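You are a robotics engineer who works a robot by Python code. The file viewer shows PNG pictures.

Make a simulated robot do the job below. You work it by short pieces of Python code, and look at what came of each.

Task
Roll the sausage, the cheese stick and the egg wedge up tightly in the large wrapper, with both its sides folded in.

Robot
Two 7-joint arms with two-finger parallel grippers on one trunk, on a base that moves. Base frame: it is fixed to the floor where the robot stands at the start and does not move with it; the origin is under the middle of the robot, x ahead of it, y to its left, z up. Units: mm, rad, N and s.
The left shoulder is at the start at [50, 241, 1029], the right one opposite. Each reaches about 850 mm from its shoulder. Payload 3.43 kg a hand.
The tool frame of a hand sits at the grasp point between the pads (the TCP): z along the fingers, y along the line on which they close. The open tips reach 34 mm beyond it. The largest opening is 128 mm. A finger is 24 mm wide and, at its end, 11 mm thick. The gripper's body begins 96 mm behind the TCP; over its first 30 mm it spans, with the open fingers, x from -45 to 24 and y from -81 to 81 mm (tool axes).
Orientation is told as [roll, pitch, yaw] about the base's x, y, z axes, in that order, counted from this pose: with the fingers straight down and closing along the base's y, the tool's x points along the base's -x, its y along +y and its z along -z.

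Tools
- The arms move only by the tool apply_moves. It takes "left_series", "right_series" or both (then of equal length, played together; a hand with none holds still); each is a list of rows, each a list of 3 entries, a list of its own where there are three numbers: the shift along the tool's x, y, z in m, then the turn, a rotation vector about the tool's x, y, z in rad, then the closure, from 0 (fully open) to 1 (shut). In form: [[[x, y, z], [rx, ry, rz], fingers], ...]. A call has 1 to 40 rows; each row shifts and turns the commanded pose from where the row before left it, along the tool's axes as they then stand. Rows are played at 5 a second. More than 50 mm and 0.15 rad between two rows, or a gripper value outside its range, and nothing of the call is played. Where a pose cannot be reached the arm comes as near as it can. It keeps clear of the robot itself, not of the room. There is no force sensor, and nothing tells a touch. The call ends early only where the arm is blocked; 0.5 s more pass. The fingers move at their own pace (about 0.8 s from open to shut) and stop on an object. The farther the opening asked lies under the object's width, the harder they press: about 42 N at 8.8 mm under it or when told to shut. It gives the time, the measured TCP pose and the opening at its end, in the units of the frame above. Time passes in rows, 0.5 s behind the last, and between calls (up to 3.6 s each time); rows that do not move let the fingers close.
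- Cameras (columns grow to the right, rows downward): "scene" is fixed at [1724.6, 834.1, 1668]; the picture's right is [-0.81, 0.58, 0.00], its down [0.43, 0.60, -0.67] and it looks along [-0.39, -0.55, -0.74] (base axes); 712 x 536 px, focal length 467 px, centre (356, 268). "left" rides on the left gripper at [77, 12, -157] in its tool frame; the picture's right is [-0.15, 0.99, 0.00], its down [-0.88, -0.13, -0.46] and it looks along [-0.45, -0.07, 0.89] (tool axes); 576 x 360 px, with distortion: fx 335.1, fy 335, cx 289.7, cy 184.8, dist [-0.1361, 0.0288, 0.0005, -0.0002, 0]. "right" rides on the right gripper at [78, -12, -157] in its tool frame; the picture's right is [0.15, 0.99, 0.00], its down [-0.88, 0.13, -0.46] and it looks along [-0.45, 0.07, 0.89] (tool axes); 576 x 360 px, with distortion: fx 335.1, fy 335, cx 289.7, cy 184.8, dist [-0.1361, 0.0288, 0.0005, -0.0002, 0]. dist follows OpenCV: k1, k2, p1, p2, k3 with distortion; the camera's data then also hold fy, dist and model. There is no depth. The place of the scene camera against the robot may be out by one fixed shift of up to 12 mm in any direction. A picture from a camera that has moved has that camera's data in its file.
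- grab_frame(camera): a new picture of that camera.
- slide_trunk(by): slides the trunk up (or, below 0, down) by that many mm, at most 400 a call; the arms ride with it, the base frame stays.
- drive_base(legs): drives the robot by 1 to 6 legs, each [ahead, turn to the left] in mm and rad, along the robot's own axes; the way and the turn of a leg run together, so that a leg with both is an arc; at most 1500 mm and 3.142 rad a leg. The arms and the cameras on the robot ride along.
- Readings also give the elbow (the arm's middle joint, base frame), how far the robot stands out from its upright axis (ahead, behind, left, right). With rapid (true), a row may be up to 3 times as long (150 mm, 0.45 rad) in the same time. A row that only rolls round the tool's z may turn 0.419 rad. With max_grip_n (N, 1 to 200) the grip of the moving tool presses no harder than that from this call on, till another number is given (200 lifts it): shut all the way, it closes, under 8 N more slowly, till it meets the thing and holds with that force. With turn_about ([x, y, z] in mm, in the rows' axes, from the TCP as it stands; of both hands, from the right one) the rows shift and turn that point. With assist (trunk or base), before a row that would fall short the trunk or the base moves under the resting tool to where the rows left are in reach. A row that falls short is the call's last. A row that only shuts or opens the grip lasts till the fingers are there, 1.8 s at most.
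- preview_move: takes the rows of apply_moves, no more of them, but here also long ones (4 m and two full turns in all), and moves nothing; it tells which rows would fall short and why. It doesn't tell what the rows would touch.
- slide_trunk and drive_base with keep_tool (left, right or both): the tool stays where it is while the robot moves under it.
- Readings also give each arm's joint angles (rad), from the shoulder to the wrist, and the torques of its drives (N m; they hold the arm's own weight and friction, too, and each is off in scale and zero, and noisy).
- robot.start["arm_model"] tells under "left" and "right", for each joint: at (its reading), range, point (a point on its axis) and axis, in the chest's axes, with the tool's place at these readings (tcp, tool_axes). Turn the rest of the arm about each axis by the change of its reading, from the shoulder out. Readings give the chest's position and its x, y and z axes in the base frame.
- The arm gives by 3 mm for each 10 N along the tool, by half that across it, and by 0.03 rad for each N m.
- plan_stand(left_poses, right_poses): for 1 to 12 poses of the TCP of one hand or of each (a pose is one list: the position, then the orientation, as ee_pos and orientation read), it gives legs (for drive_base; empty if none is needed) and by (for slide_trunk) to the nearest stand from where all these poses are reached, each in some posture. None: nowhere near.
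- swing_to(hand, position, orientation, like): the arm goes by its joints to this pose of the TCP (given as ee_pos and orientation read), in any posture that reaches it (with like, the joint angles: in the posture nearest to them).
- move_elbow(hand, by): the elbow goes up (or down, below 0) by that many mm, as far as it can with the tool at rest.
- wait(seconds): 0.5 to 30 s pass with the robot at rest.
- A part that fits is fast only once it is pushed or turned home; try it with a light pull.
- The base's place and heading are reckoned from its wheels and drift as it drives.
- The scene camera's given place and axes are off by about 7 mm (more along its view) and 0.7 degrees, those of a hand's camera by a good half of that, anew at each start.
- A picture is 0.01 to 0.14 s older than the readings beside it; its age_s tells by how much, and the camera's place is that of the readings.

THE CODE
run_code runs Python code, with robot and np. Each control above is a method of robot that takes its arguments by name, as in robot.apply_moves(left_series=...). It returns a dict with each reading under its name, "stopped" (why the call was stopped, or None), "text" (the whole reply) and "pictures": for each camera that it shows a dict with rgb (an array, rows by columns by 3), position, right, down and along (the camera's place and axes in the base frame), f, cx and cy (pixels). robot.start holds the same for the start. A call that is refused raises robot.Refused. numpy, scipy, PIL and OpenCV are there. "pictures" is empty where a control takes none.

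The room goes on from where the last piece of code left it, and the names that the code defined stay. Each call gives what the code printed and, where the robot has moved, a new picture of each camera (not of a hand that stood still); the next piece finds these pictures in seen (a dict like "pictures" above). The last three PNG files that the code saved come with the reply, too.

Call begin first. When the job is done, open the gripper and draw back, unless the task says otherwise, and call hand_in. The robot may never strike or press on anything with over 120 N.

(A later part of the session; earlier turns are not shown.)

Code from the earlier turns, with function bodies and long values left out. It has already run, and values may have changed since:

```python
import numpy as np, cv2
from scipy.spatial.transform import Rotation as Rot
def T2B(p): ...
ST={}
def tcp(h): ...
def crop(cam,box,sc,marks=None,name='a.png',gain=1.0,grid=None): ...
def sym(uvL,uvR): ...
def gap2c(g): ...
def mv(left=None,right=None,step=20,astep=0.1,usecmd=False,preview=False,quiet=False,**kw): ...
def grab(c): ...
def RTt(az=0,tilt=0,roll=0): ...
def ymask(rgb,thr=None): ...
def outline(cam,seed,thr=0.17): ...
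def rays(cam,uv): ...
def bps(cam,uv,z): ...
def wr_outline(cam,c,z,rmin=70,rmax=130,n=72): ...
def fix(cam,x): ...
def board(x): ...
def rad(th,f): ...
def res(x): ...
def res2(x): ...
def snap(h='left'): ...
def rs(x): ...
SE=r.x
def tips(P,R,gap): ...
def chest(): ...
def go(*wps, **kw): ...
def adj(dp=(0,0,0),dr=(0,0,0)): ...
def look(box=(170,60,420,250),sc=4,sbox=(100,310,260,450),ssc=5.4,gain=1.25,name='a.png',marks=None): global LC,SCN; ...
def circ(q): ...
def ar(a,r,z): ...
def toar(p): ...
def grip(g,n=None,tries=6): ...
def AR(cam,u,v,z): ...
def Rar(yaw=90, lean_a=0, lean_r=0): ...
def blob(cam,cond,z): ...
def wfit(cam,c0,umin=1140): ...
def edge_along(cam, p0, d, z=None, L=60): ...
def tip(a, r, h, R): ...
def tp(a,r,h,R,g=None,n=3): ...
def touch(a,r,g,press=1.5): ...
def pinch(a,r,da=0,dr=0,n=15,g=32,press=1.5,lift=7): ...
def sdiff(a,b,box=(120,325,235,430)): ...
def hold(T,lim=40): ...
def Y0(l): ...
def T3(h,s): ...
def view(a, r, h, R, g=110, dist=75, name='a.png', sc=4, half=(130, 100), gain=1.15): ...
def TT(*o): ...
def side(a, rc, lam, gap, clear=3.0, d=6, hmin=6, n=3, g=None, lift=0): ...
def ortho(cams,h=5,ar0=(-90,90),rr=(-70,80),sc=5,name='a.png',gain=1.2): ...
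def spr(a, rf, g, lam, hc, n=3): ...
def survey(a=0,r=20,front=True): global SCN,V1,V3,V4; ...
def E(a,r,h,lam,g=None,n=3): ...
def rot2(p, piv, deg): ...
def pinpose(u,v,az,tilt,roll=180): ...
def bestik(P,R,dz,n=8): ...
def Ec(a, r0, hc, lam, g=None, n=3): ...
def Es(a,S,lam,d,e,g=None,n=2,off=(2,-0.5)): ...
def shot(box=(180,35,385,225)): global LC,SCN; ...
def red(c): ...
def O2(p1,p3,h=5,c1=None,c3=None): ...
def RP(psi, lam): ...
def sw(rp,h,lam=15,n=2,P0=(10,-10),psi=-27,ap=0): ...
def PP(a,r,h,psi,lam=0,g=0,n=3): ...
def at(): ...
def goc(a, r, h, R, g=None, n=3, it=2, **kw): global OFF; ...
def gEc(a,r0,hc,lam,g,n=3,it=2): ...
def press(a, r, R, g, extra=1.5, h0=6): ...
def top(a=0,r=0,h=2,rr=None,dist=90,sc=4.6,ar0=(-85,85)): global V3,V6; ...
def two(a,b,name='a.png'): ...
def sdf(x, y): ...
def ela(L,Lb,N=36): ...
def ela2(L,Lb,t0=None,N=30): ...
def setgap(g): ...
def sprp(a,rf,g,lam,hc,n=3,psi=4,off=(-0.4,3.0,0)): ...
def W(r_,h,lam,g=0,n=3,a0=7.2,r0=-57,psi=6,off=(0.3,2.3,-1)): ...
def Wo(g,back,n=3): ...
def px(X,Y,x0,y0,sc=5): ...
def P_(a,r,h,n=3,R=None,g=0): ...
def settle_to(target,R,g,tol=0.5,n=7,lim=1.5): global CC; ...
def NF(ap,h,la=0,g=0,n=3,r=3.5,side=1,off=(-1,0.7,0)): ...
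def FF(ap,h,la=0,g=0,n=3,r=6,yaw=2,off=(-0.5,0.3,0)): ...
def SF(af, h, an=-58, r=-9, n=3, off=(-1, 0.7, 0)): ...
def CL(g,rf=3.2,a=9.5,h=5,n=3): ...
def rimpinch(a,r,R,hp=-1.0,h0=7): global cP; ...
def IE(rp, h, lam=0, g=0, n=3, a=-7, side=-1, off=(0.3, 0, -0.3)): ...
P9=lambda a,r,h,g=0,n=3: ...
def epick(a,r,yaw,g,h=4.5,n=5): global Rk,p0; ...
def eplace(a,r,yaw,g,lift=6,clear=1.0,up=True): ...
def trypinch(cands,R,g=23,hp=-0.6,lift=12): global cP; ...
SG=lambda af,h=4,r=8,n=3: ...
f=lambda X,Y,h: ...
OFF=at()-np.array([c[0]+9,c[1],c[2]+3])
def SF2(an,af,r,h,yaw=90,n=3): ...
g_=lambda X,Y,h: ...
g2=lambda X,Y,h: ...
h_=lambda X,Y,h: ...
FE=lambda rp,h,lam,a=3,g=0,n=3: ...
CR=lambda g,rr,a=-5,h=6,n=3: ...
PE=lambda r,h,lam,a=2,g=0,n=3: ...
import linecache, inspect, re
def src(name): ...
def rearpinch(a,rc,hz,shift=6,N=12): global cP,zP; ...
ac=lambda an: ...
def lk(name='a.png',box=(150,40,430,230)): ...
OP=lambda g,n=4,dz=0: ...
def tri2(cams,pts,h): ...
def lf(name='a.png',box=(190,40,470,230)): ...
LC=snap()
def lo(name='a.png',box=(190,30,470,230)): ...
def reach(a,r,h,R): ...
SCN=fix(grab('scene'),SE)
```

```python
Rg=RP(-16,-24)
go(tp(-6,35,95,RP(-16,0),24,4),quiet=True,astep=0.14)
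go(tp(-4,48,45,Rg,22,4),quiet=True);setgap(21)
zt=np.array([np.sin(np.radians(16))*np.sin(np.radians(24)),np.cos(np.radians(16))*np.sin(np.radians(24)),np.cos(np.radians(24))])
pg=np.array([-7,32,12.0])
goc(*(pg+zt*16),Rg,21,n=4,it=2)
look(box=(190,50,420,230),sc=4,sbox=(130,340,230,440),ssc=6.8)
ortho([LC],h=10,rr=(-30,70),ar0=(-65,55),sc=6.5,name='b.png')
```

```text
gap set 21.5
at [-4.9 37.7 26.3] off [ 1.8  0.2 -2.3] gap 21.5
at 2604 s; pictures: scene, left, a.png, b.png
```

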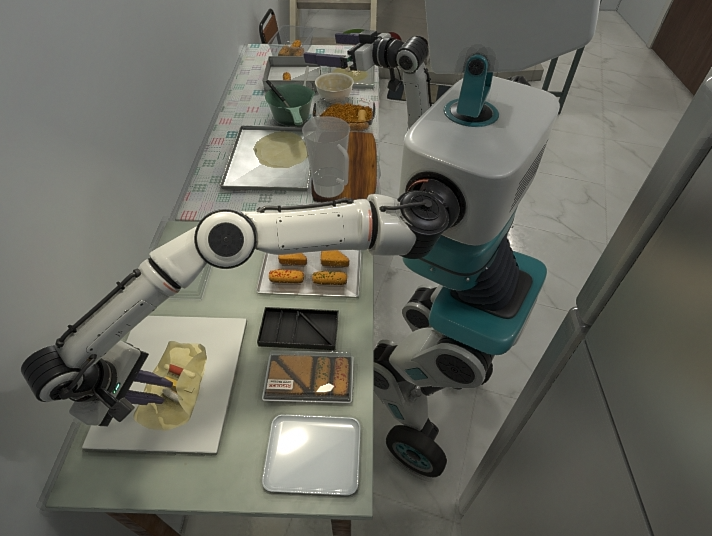

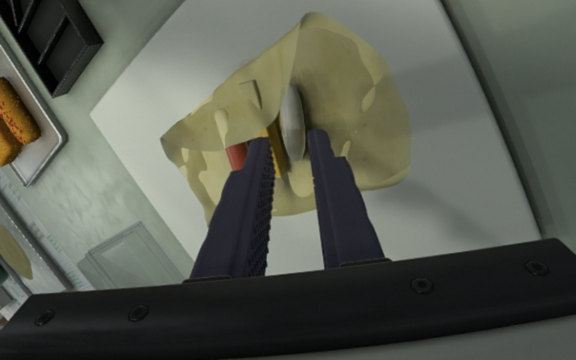

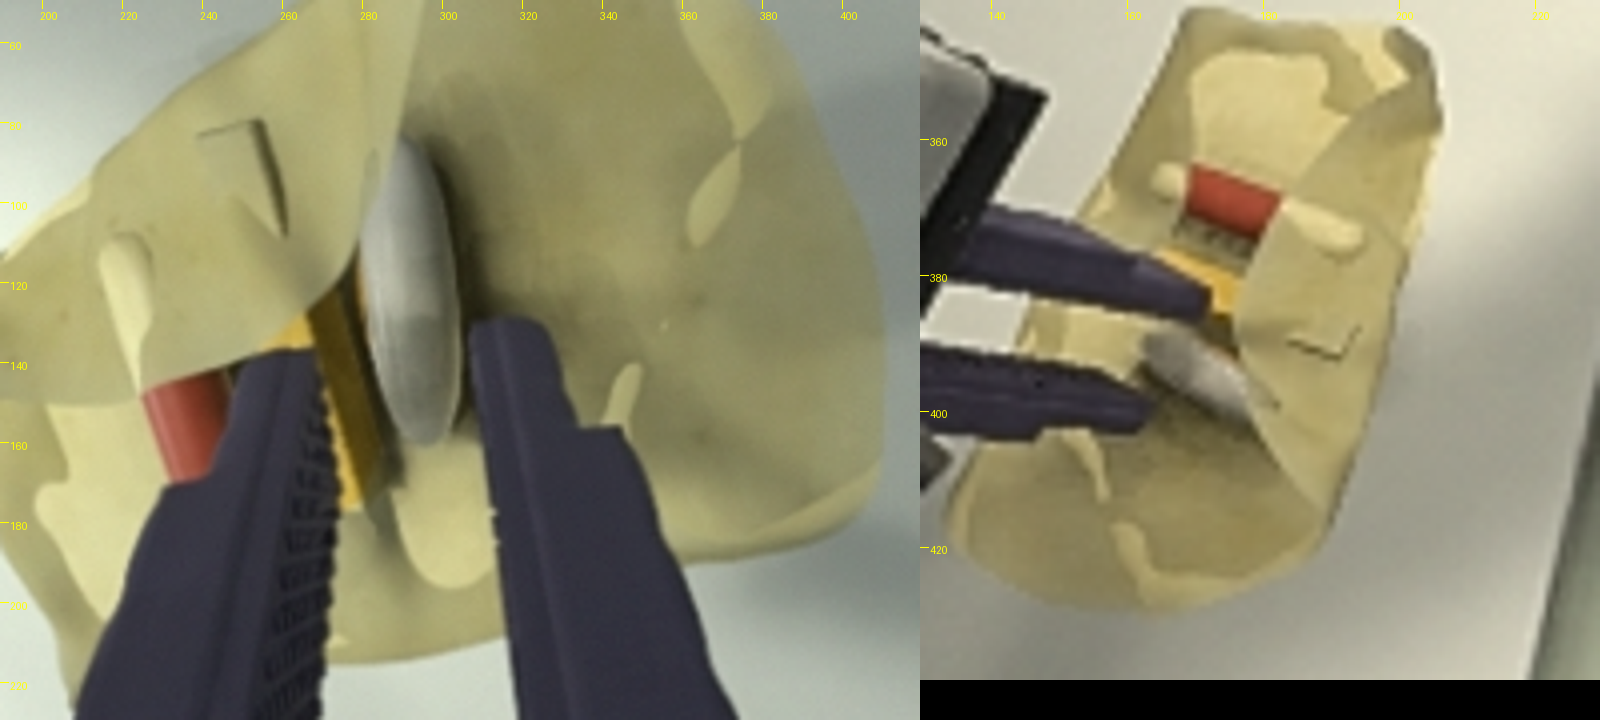

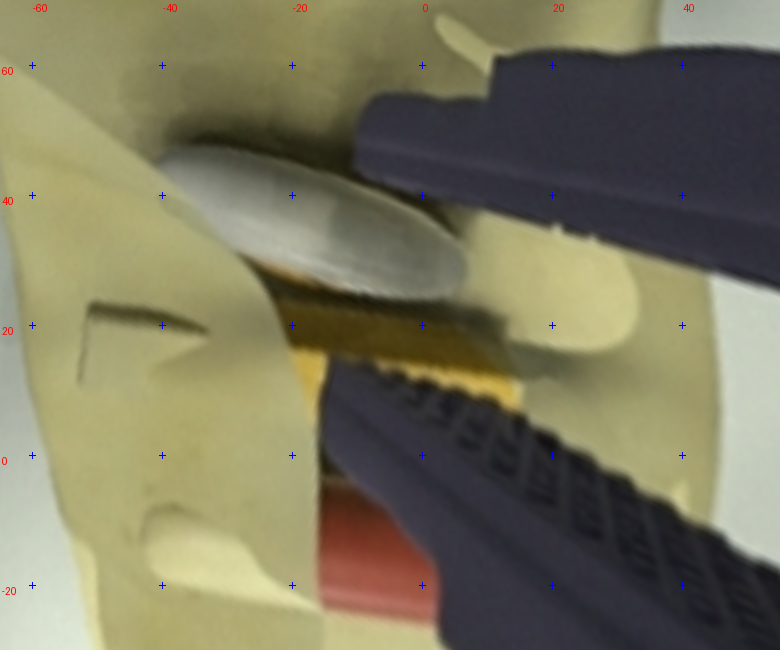

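```python
for n in ['go','tp','Y0','RP','Rar','at','goc','settle_to','setgap','grip','look','lk','lf','lo','top','ortho','PE','SF2','epick','trypinch','view','tri2']:
    try:
        print(src(n))
    except Exception as e:
        print(n,'ERR',e)
print(at())
```

```text
('code29', 'def go(*wps,**kw):\n    # wps: (pos in table frame or None, R or None, gap mm or None[, n rows])\n    w=[(None if p[0] is None else T2B(p[0]),p[1] if len(p)>1 else None,None if len(p)<3 or p[2] is None else gap2c(p[2]))+tuple(p[3:]) for p in wps]\n    return mv(left=w,usecmd=True,**kw)\n')
('code56', 'def tp(a,r,h,R,g=None,n=3): return (tip(a,r,h,R),R,g,n)\n')
('code85', 'def Y0(l): return Rar(0,0,l)\n')
('code183', "def RP(psi,lam):\n    # closing along r' (r turned by psi about z), leaning lam toward +r'\n    return Rot.from_rotvec(Zt*np.radians(psi)).as_matrix()@Y0(lam)\n")
('code44', 'def Rar(yaw=90,lean_a=0,lean_r=0):\n    # yaw: tool azimuth relative to a; lean_a>0: fingers point toward +a; lean_r>0: fingers point toward +r\n    A=T2B([np.cos(np.radians(AZ)),np.sin(np.radians(AZ)),0]);Rr_=np.cross(Zt,A)\n    return Rot.from_rotvec(A*np.radians(lean_r)).as_matrix()@Rot.from_rotvec(-Rr_*np.radians(lean_a)).as_matrix()@RTt(AZ+yaw,0,0)\n')
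('code191', "def at():\n    p,R=tcp('left');t=toar(B2T(p+34*R[:,2]));t[2]-=793.2;return np.round(t,1)\n")
('code191', "def goc(a,r,h,R,g=None,n=3,it=2,**kw):\n    # go to a fingertip pose in free air and trim off the arm's error\n    global OFF\n    for i in range(it):\n        c=np.array([a,r,h])-OFF\n        go(tp(*c,R,g,n if i==0 else 2),quiet=True,**kw);OFF=at()-c\n        if np.abs(at()-[a,r,h]).max()<0.7: break\n    print('at',at(),'off',np.round(OFF,1),'gap',ST['left_finger_gap'])\n")
('code261', "def settle_to(target,R,g,tol=0.5,n=7,lim=1.5):\n    global CC\n    CC=at()-OFF\n    for i in range(n):\n        p=at()\n        if p[2]<target[2]+tol: break\n        CC[:2]+=0.5*(np.array(target[:2])-p[:2]);CC[2]-=min(lim,p[2]-target[2])\n        go(tp(*CC,R,g,2),quiet=True)\n    print('settled',at())\n")
('code214', "def setgap(g):\n    for i in range(5):\n        upd(robot.apply_moves(left_series=[[[0,0,0],[0,0,0],gap2c(g)]],max_grip_n=200));GR['left']=gap2c(g)\n        if abs(ST['left_finger_gap']-g)<1.2: break\n    print('gap set',ST['left_finger_gap'])\n")
('code35', "def grip(g,n=None,tries=6):\n    kw={} if n is None else {'max_grip_n':n}\n    last=None\n    for i in range(tries):\n        r=upd(robot.apply_moves(left_series=[[[0,0,0],[0,0,0],gap2c(g)]],**kw));GR['left']=gap2c(g)\n        cur=ST['left_finger_gap']\n        if abs(cur-g)<2.0 and g>0 or (last is not None and abs(cur-last)<0.5): break\n        last=cur\n    print('gap',cur)\n")
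('code30', "def look(box=(170,60,420,250),sc=4,sbox=(100,310,260,450),ssc=5.4,gain=1.25,name='a.png',marks=None):\n    global LC,SCN\n    LC=snap();SCN=fix(grab('scene'),SE)\n    a=crop(LC,box,sc,name=None,gain=gain,grid=20,marks=marks);b=crop(SCN,sbox,ssc,name=None,gain=1.15,grid=20,marks=marks)\n    I=Image.new('RGB',(a.width+b.width,max(a.height,b.height)));I.paste(a,(0,0));I.paste(b,(a.width,0));I.save(name)\n")
('code404', "def lk(name='a.png',box=(150,40,430,230)): look(box=box,sc=3.5,sbox=(120,315,230,425),ssc=6.2,name=name)\n")
('code419', "def lf(name='a.png',box=(190,40,470,230)): look(box=box,sc=3.5,sbox=(130,310,240,420),ssc=6.2,name=name)\n")
('code427', "def lo(name='a.png',box=(190,30,470,230)): look(box=box,sc=3.5,sbox=(130,315,240,425),ssc=6.2,name=name)\n")
('code205', 'def top(a=0,r=0,h=2,rr=None,dist=90,sc=4.6,ar0=(-85,85)):\n    global V3,V6\n    V6=view(a,r+10,10,Rar(90,0,-24),dist=dist,name=None)\n    V3=view(a,r,10,Rar(90,0,0),dist=dist,name=None)\n    ortho([V3,V6],rr=rr or (r-110,r+110),ar0=ar0,sc=sc,h=h)\n')
('code122', "def ortho(cams,h=5,ar0=(-90,90),rr=(-70,80),sc=5,name='a.png',gain=1.2):\n    A,R_=np.meshgrid(np.arange(ar0[0],ar0[1],1/sc),np.arange(rr[1],rr[0],-1/sc))\n    t=np.radians(AZ);Pt=np.stack([WC[0]+A*np.cos(t)-R_*np.sin(t),WC[1]+A*np.sin(t)+R_*np.cos(t),0*A+793.2+h],-1).reshape(-1,3)\n    Pb=Pt@RT.T;out=[]\n    for c in cams:\n        uv=proj(c,Pb).astype(np.float32).reshape(*A.shape,2)\n        im=cv2.remap(np.clip(c['rgb']*gain,0,255).astype(np.uint8),uv[...,0],uv[...,1],cv2.INTER_CUBIC)\n        I=Image.fromarray(im);d=ImageDraw.Draw(I)\n        for a in range(-80,81,20):\n            for r in range(-140,141,20):\n                x=(a-ar0[0])*sc;y=(rr[1]-r)*sc;d.line([(x-3,y),(x+3,y)],fill='blue');d.line([(x,y-3),(x,y+3)],fill='blue')\n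                if a==-80: d.text((2,y),str(r),fill='red')\n            d.text(((a-ar0[0])*sc,2),str(a),fill='red')\n        out.append(I)\n    W=sum(i.width for i in out);I=Image.new('RGB',(W,out[0].height));x=0\n    for i in out: I.paste(i,(x,0));x+=i.width\n    I.save(name)\n")
('code377', 'PE=lambda r,h,lam,a=2,g=0,n=3: tp(a-oP[0],r-oP[1],h-oP[2],Y0(lam),g,n)\n')
('code352', 'def SF2(an,af,r,h,yaw=90,n=3): return tp((af+an)/2-oS[0],r-oS[1],h-oS[2],Rar(yaw,0,0),af-an,n)\n')
('code323', "def epick(a,r,yaw,g,h=4.5,n=5):\n    global p0,Rk\n    Rk=Rar(yaw,0,0)\n    go(tp(a,r,45,Rk,g+2,4),quiet=True);setgap(g)\n    goc(a,r,24,Rk,g,n=3,it=1);goc(a,r,h+2.5,Rk,g,n=4,it=1);goc(a,r,h,Rk,g,n=2,it=1)\n    grip(0,n,tries=12);p0=at();print('picked at',p0)\n")
('code335', "def trypinch(cands,R,g=23,hp=-0.6,lift=12):\n    global cP\n    for a,r in cands:\n        p=at()\n        go(tp(p[0],p[1],max(p[2],10),R,None,2),quiet=True);setgap(g)\n        goc(a,r,6,R,g,n=3)\n        c=np.array([a,r,6])-OFF;oz=OFF[2]\n        for hh in (2.5,hp): go(tp(c[0],c[1],hh-oz,R,g,2),quiet=True)\n        pp=at();cP=np.array([c[0],c[1],hp-oz])\n        go(tp(*cP,R,g/2,3),tp(*cP,R,0,3),tp(*cP,R,0,3),quiet=True,max_grip_n=15)\n        print((a,r),'pressed',pp,'closed',at(),'gap',ST['left_finger_gap'])\n        if ST['left_finger_gap']>0.8: return True\n    return False\n")
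('code106', "def view(a,r,h,R,g=110,dist=75,name='a.png',sc=4,half=(130,100),gain=1.15):\n    # put the point (a,r,h) near the picture centre; fingertips 'dist' short of it along the tool z\n    P=ar(a,r,793.2+h);z=B2T(R[:,2]);x=B2T(R[:,0])\n    T=P-z*(dist+34)+x*(0.35*dist)\n    go((T,R,g,3),quiet=True,step=30)\n    c=snap();u,v=proj(c,[T2B(P)])[0];u=int(u);v=int(v)\n    box=(max(0,u-half[0]),max(0,v-half[1]),min(576,u+half[0]),min(360,v+half[1]))\n    crop(c,box,sc,name=name,gain=gain,grid=20);return c\n")
('code412', "def tri2(cams,pts,h):\n    A=np.zeros((3,3));b=np.zeros(3)\n    for c,p in zip(cams,pts):\n        o=toar(B2T(np.array(c['position'])));o=np.array(o,float);o[2]-=793.2\n        d=np.array([p[0],p[1],h])-o;d/=np.linalg.norm(d);M=np.eye(3)-np.outer(d,d);A+=M;b+=M@o\n    return np.round(np.linalg.solve(A,b),1)\n")
[-4.9 37.7 26.3]
at 2604 s; pictures: none, as the robot has not moved
```

```python
look(box=(170,40,450,230),sc=3.5,sbox=(120,315,230,425),ssc=6.2)
print(Rg,zt,pg,OFF)
```

```text
[[-0.42  0.83 -0.37]
 [ 0.91  0.38 -0.17]
 [-0.   -0.41 -0.91]] [0.11 0.39 0.91] [-7. 32. 12.] [ 1.81  0.24 -2.32]
at 2604 s; pictures: a.png
```

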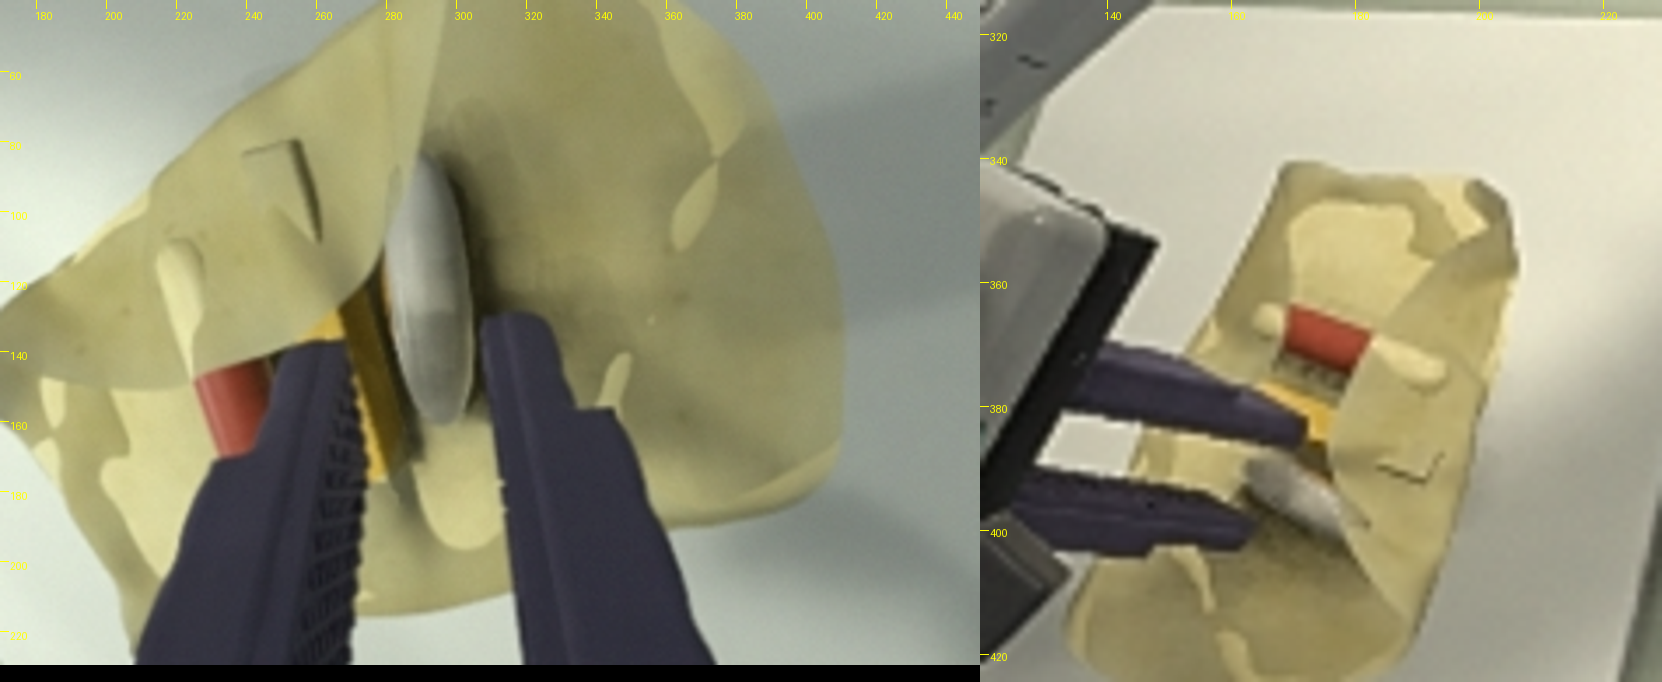

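```python
pg=np.array([-8.5,33,9.8])
goc(*(pg+zt*9),Rg,21,n=3,it=2)
goc(*(pg+zt*3.5),Rg,21,n=3,it=1)
settle_to(pg,Rg,21,lim=2)
look(box=(170,40,450,230),sc=3.5,sbox=(120,315,230,425),ssc=6.2)
```

```text
at [-7.6 35.6 18.5] off [ 1.6  0.5 -1.6] gap 21.5
at [-6.5 32.  12.8] off [ 3.2 -1.9 -1.8] gap 21.5
settled [-9.1 34.6  9.9]
at 2608 s; pictures: scene, left, a.png
```

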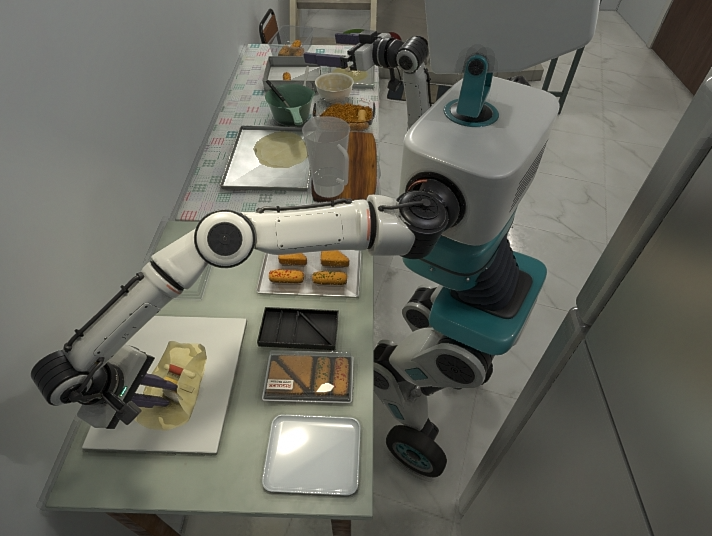

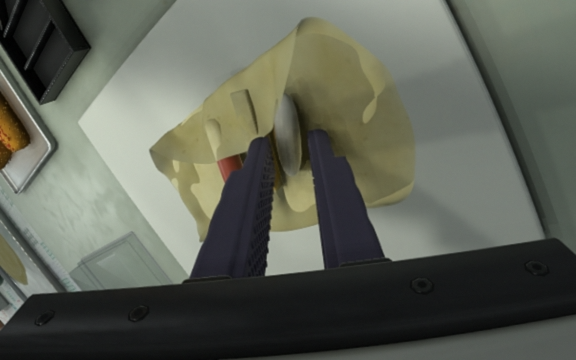

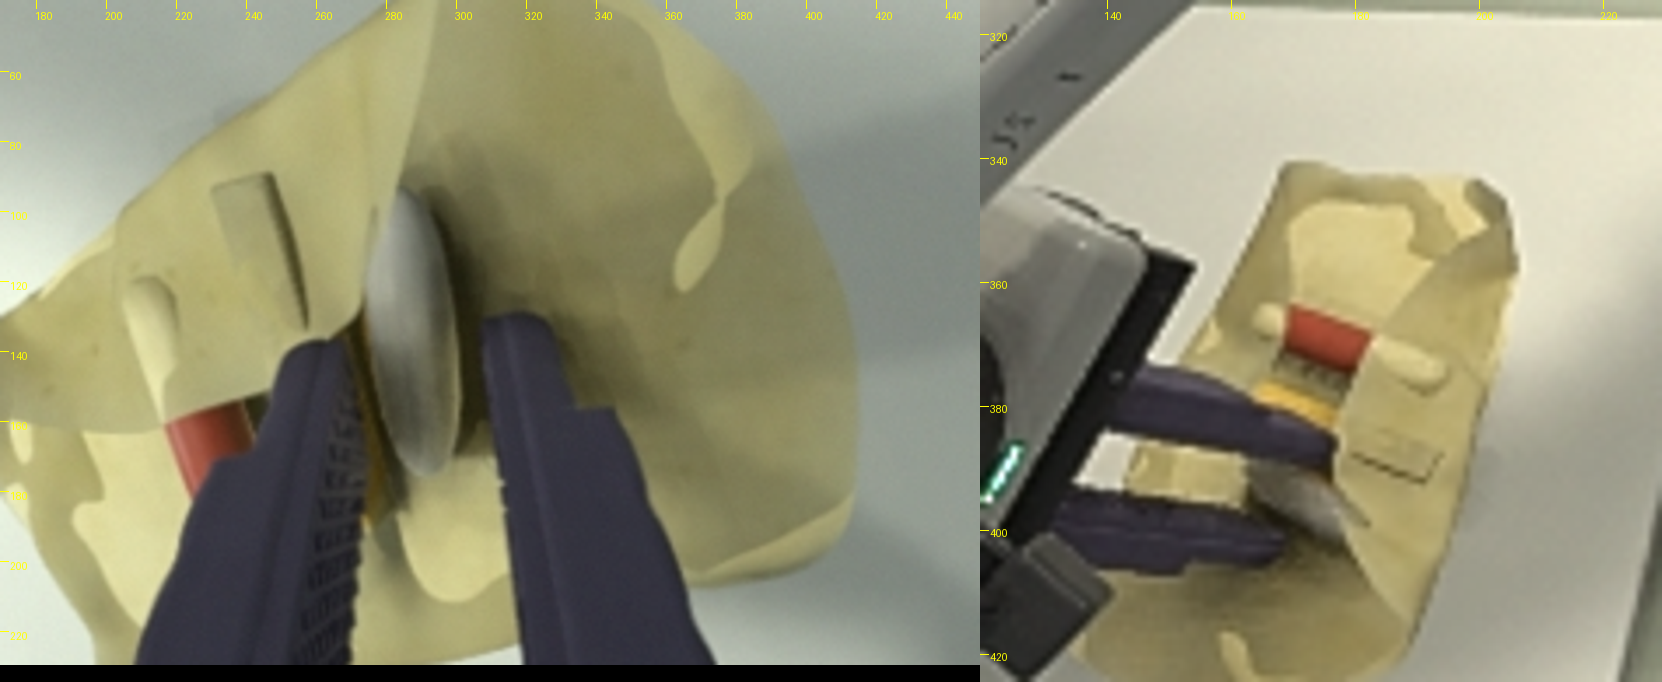

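```python
go(tp(CC[0],CC[1]-0.7,CC[2]-1.2,Rg,17,3),quiet=True,max_grip_n=3.5)
grip(0,3.5,tries=12)
print(at())
look(box=(170,40,450,230),sc=3.5,sbox=(120,315,230,425),ssc=6.2)
```

```text
gap 12.5
[-9.  31.8  7.2]
at 2611 s; pictures: scene, left, a.png
```

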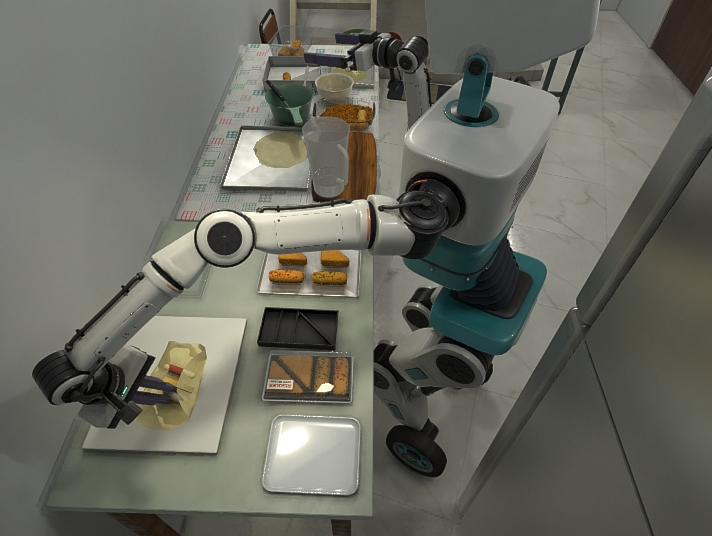

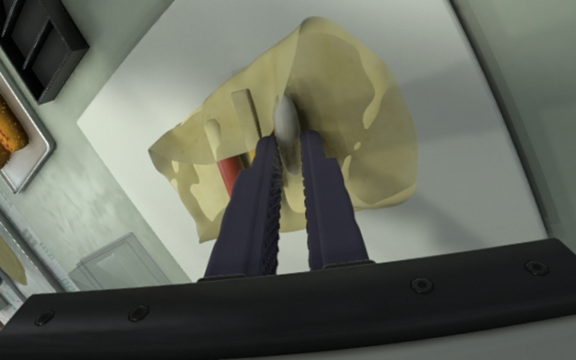

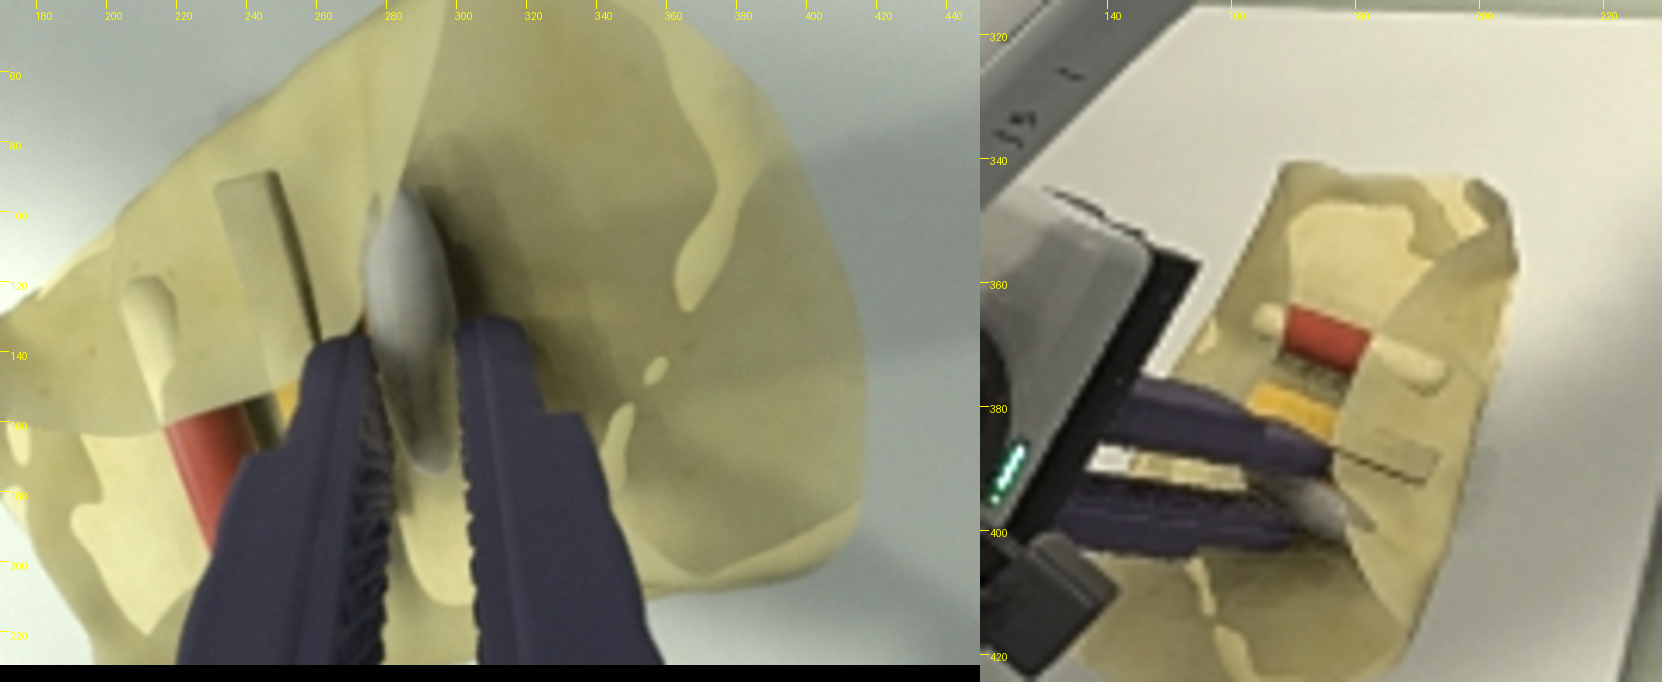

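```python
c=np.array([CC[0],CC[1]-0.7,CC[2]-1.2])
go(tp(c[0]+2,c[1]+3,c[2]+4,Rg,0,3),tp(c[0]+8,c[1]+8,c[2]+10,Rg,0,4),tp(c[0]+14,c[1]+12,c[2]+20,Rg,0,4),tp(c[0]+14,c[1]+14,c[2]+35,Rg,0,4),quiet=True)
print(at(),ST['left_finger_gap'])
look(box=(170,40,450,230),sc=3.5,sbox=(120,315,230,425),ssc=6.2)
```

```text
[ 5.6 47.1 42. ] 12.5
at 2615 s; pictures: scene, left, a.png
```

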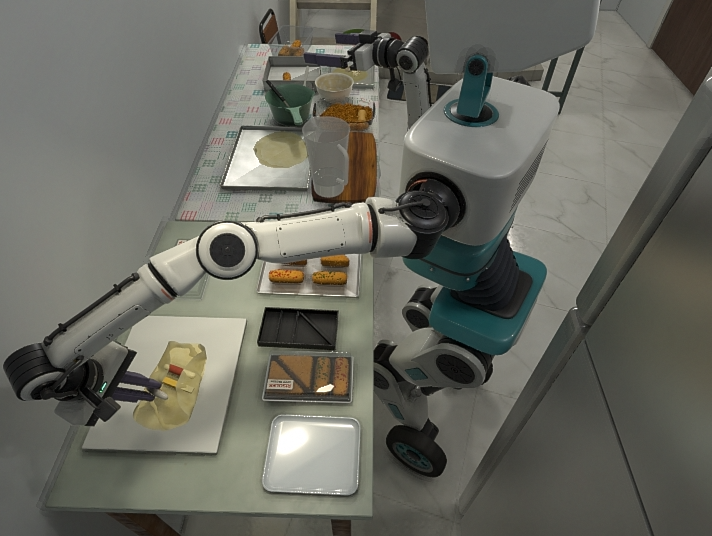

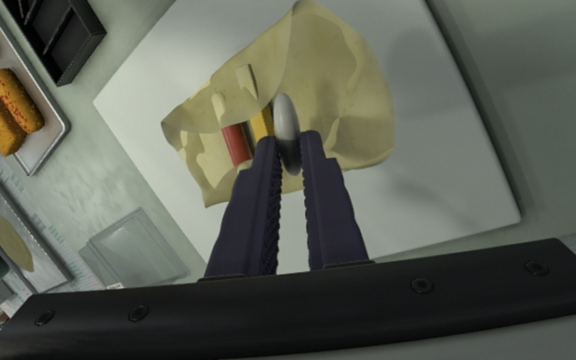

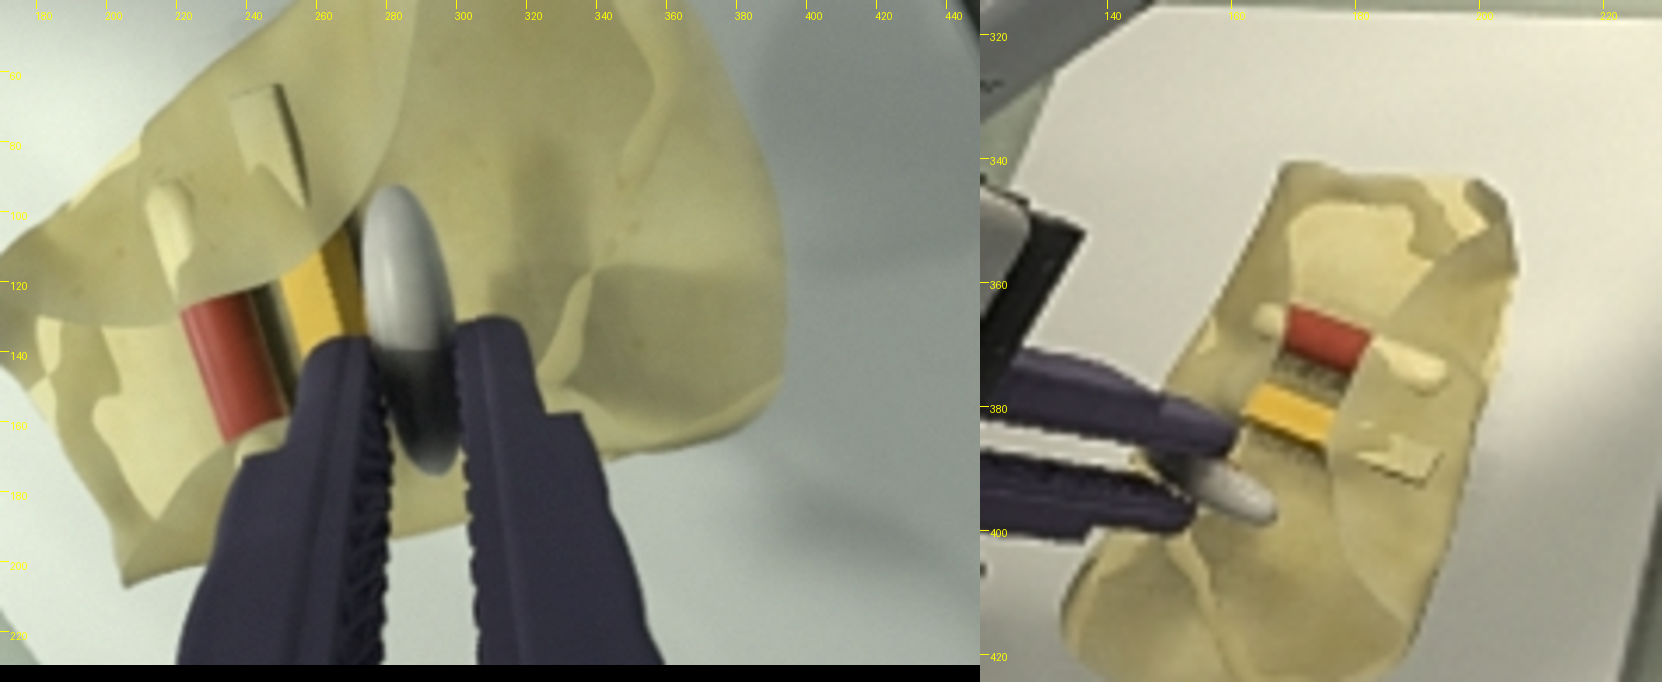

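```python
Rp=RP(0,35)
print(reach(8,68,14,Rp))
go(tp(6,60,40,RP(-8,5),0,6),tp(6,66,35,Rp,0,6),quiet=True,astep=0.1)
print(at(),ST['left_elbow'] if 'left_elbow' in ST else [k for k in ST if 'elb' in k])
goc(6,66,17,Rp,0,n=4,it=1)
look(box=(170,40,450,230),sc=3.5,sbox=(120,330,230,440),ssc=6.2)
```

```text
every row is in reach
[ 9.2 65.4 32.6] [1409.9, 131.3, 1134.2]
at [ 5.1 67.6 15.3] off [ 2.3 -0.3 -3.5] gap 12.5
at 2619 s; pictures: scene, left, a.png
```

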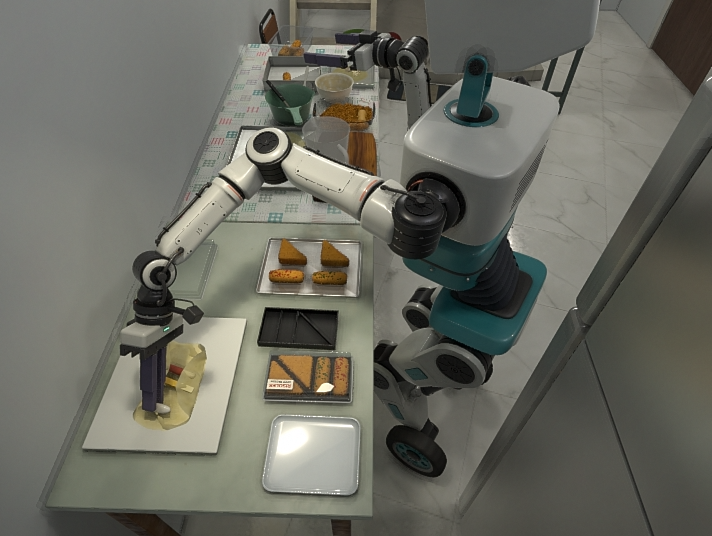

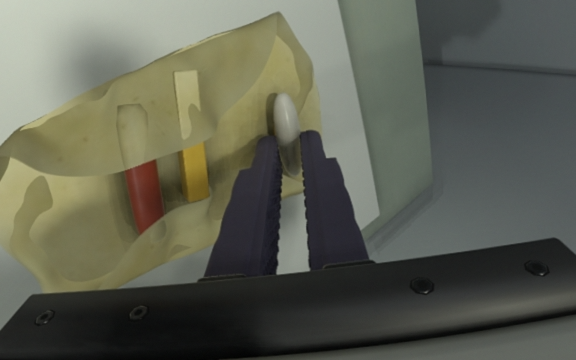

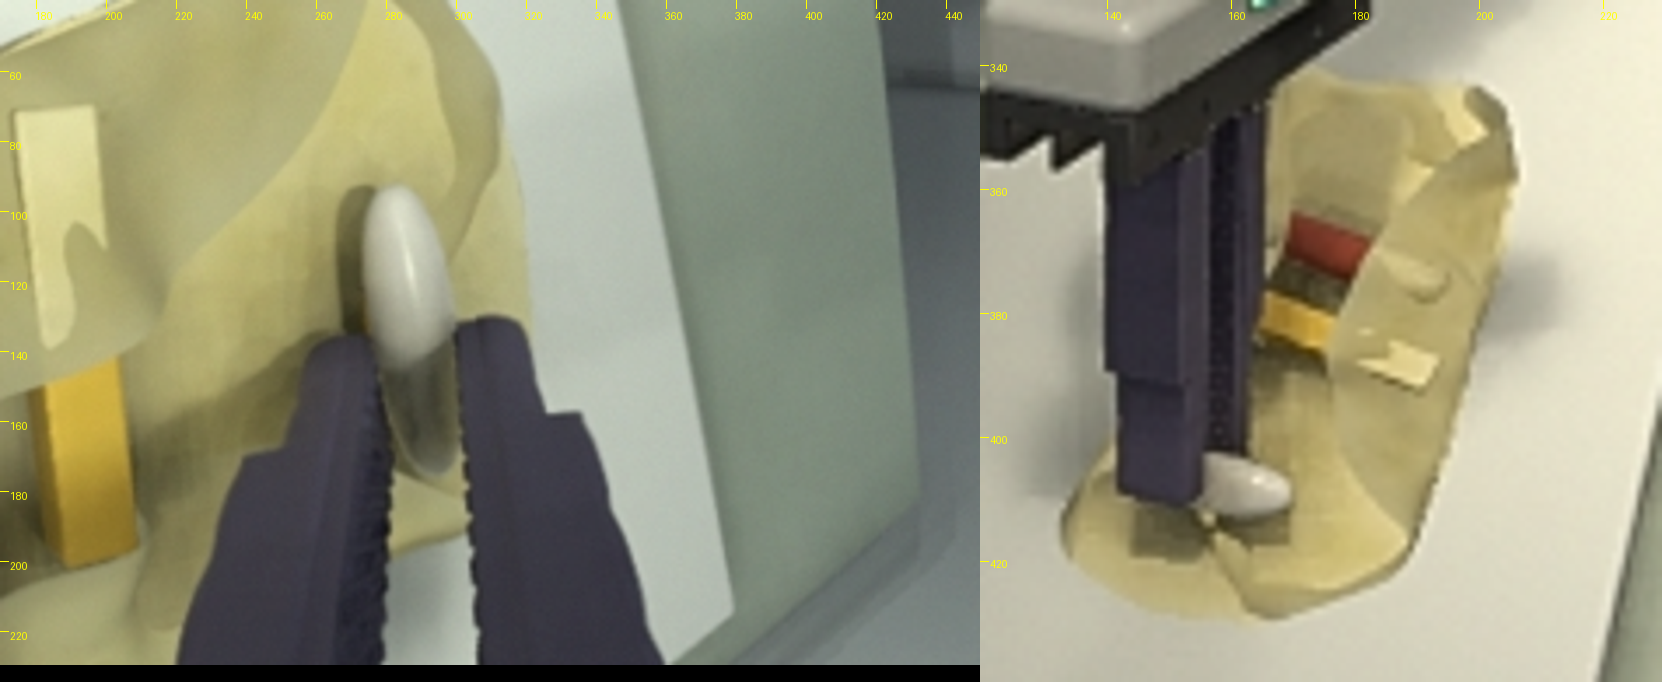

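```python
c=np.array([6,66,12.8])-OFF
go(tp(*c,Rp,0,3),quiet=True);print(at())
go(tp(c[0],c[1]+1,c[2]+0.8,Rp,18,3),tp(c[0],c[1]+1,c[2]+0.8,Rp,18,3),quiet=True,max_grip_n=200);print(at(),ST['left_finger_gap'])
go(tp(c[0],c[1]-3,c[2]+10,Rp,22,4),tp(c[0],c[1]-15,c[2]+35,Rp,24,4),quiet=True)
go(tp(0,20,95,Y0(0),30,6),quiet=True,astep=0.14)
go(tp(0,0,95,Rar(90,0,0),60,6),quiet=True,astep=0.14)
top(-5,5,h=8)
```

```text
[ 6.4 66.2 14.2]
[ 6.5 66.9 13.7] 17.9
at 2630 s; pictures: scene, left, a.png
```

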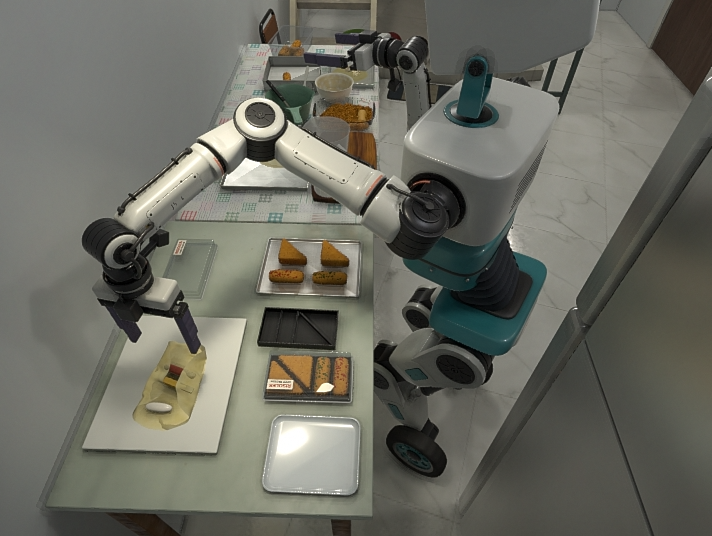

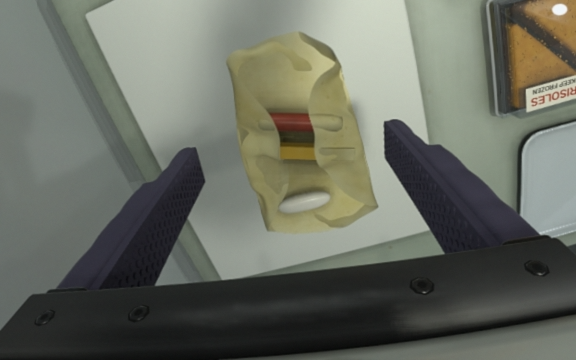

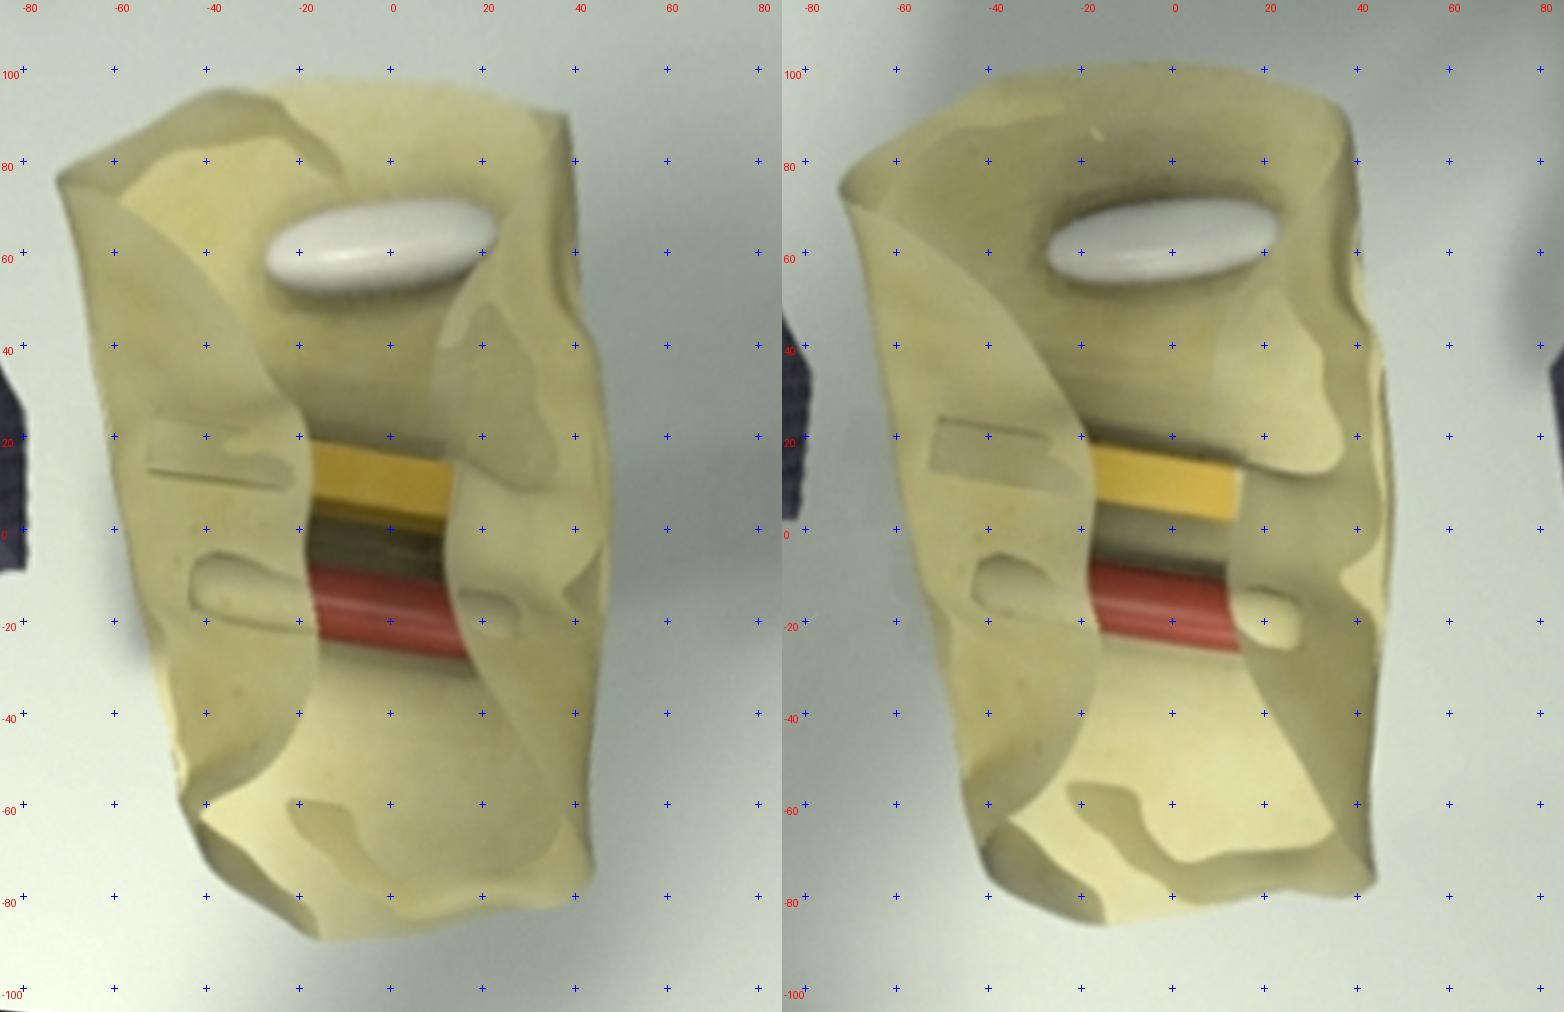

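```python
go(tp(-5,10,95,Rar(90,0,0),30,3),quiet=True)
Rc=RP(-9,0)
go(tp(-5,11,95,Rc,17,6),quiet=True,astep=0.14)
go(tp(-5,11,45,Rc,17,4),quiet=True);setgap(15.5)
goc(-5,11.3,24,Rc,15.5,n=3,it=2)
look(box=(170,40,450,230),sc=3.5,sbox=(120,315,230,425),ssc=6.2)
```

```text
gap set 15.1
at [-4.8 12.2 25.2] off [ 2.8  1.6 -2. ] gap 15.1
at 2638 s; pictures: scene, left, a.png
```

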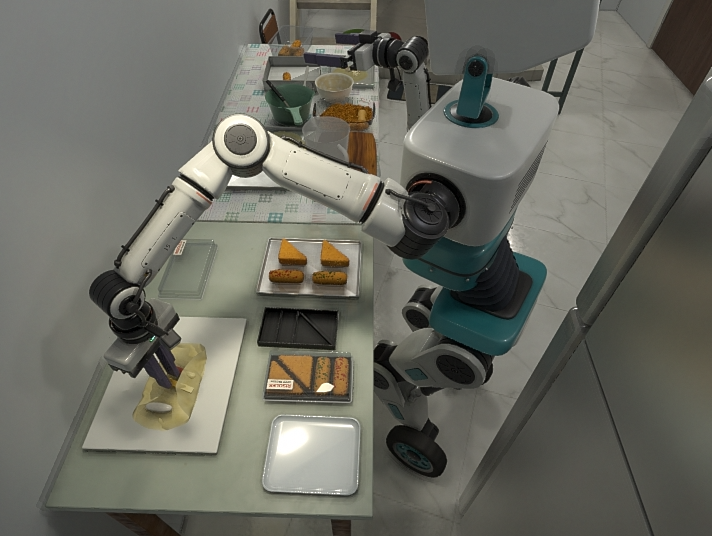

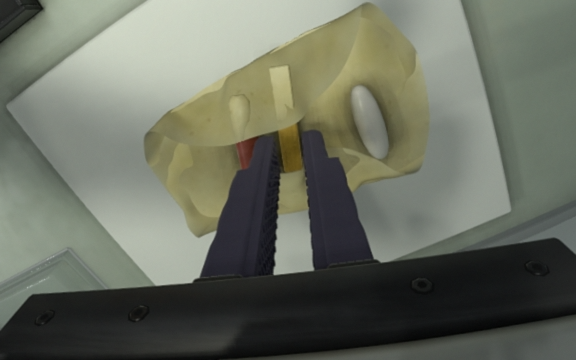

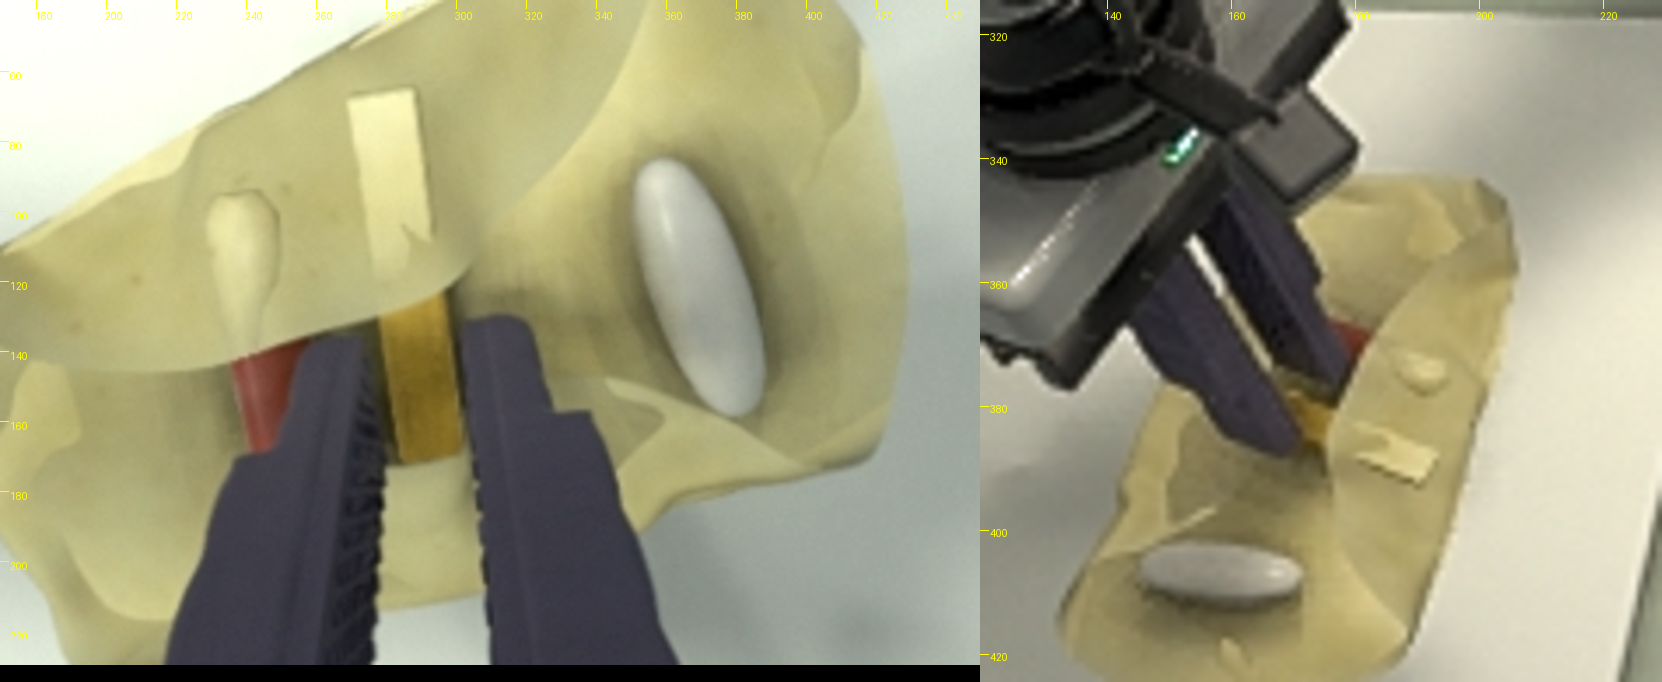

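```python
goc(-4.5,11.8,14,Rc,15.5,n=3,it=1)
settle_to([-4.5,11.8,5],Rc,15.5,lim=3)
grip(0,5,tries=10);print(at())
look(box=(170,40,450,230),sc=3.5,sbox=(120,315,230,425),ssc=6.2)
```

```text
at [-5.2 10.4 14. ] off [ 2.1  0.2 -2. ] gap 15.1
settled [-4.6 12.   5.1]
gap 11.3
[-4.5 12.2  5.1]
at 2644 s; pictures: scene, left, a.png
```

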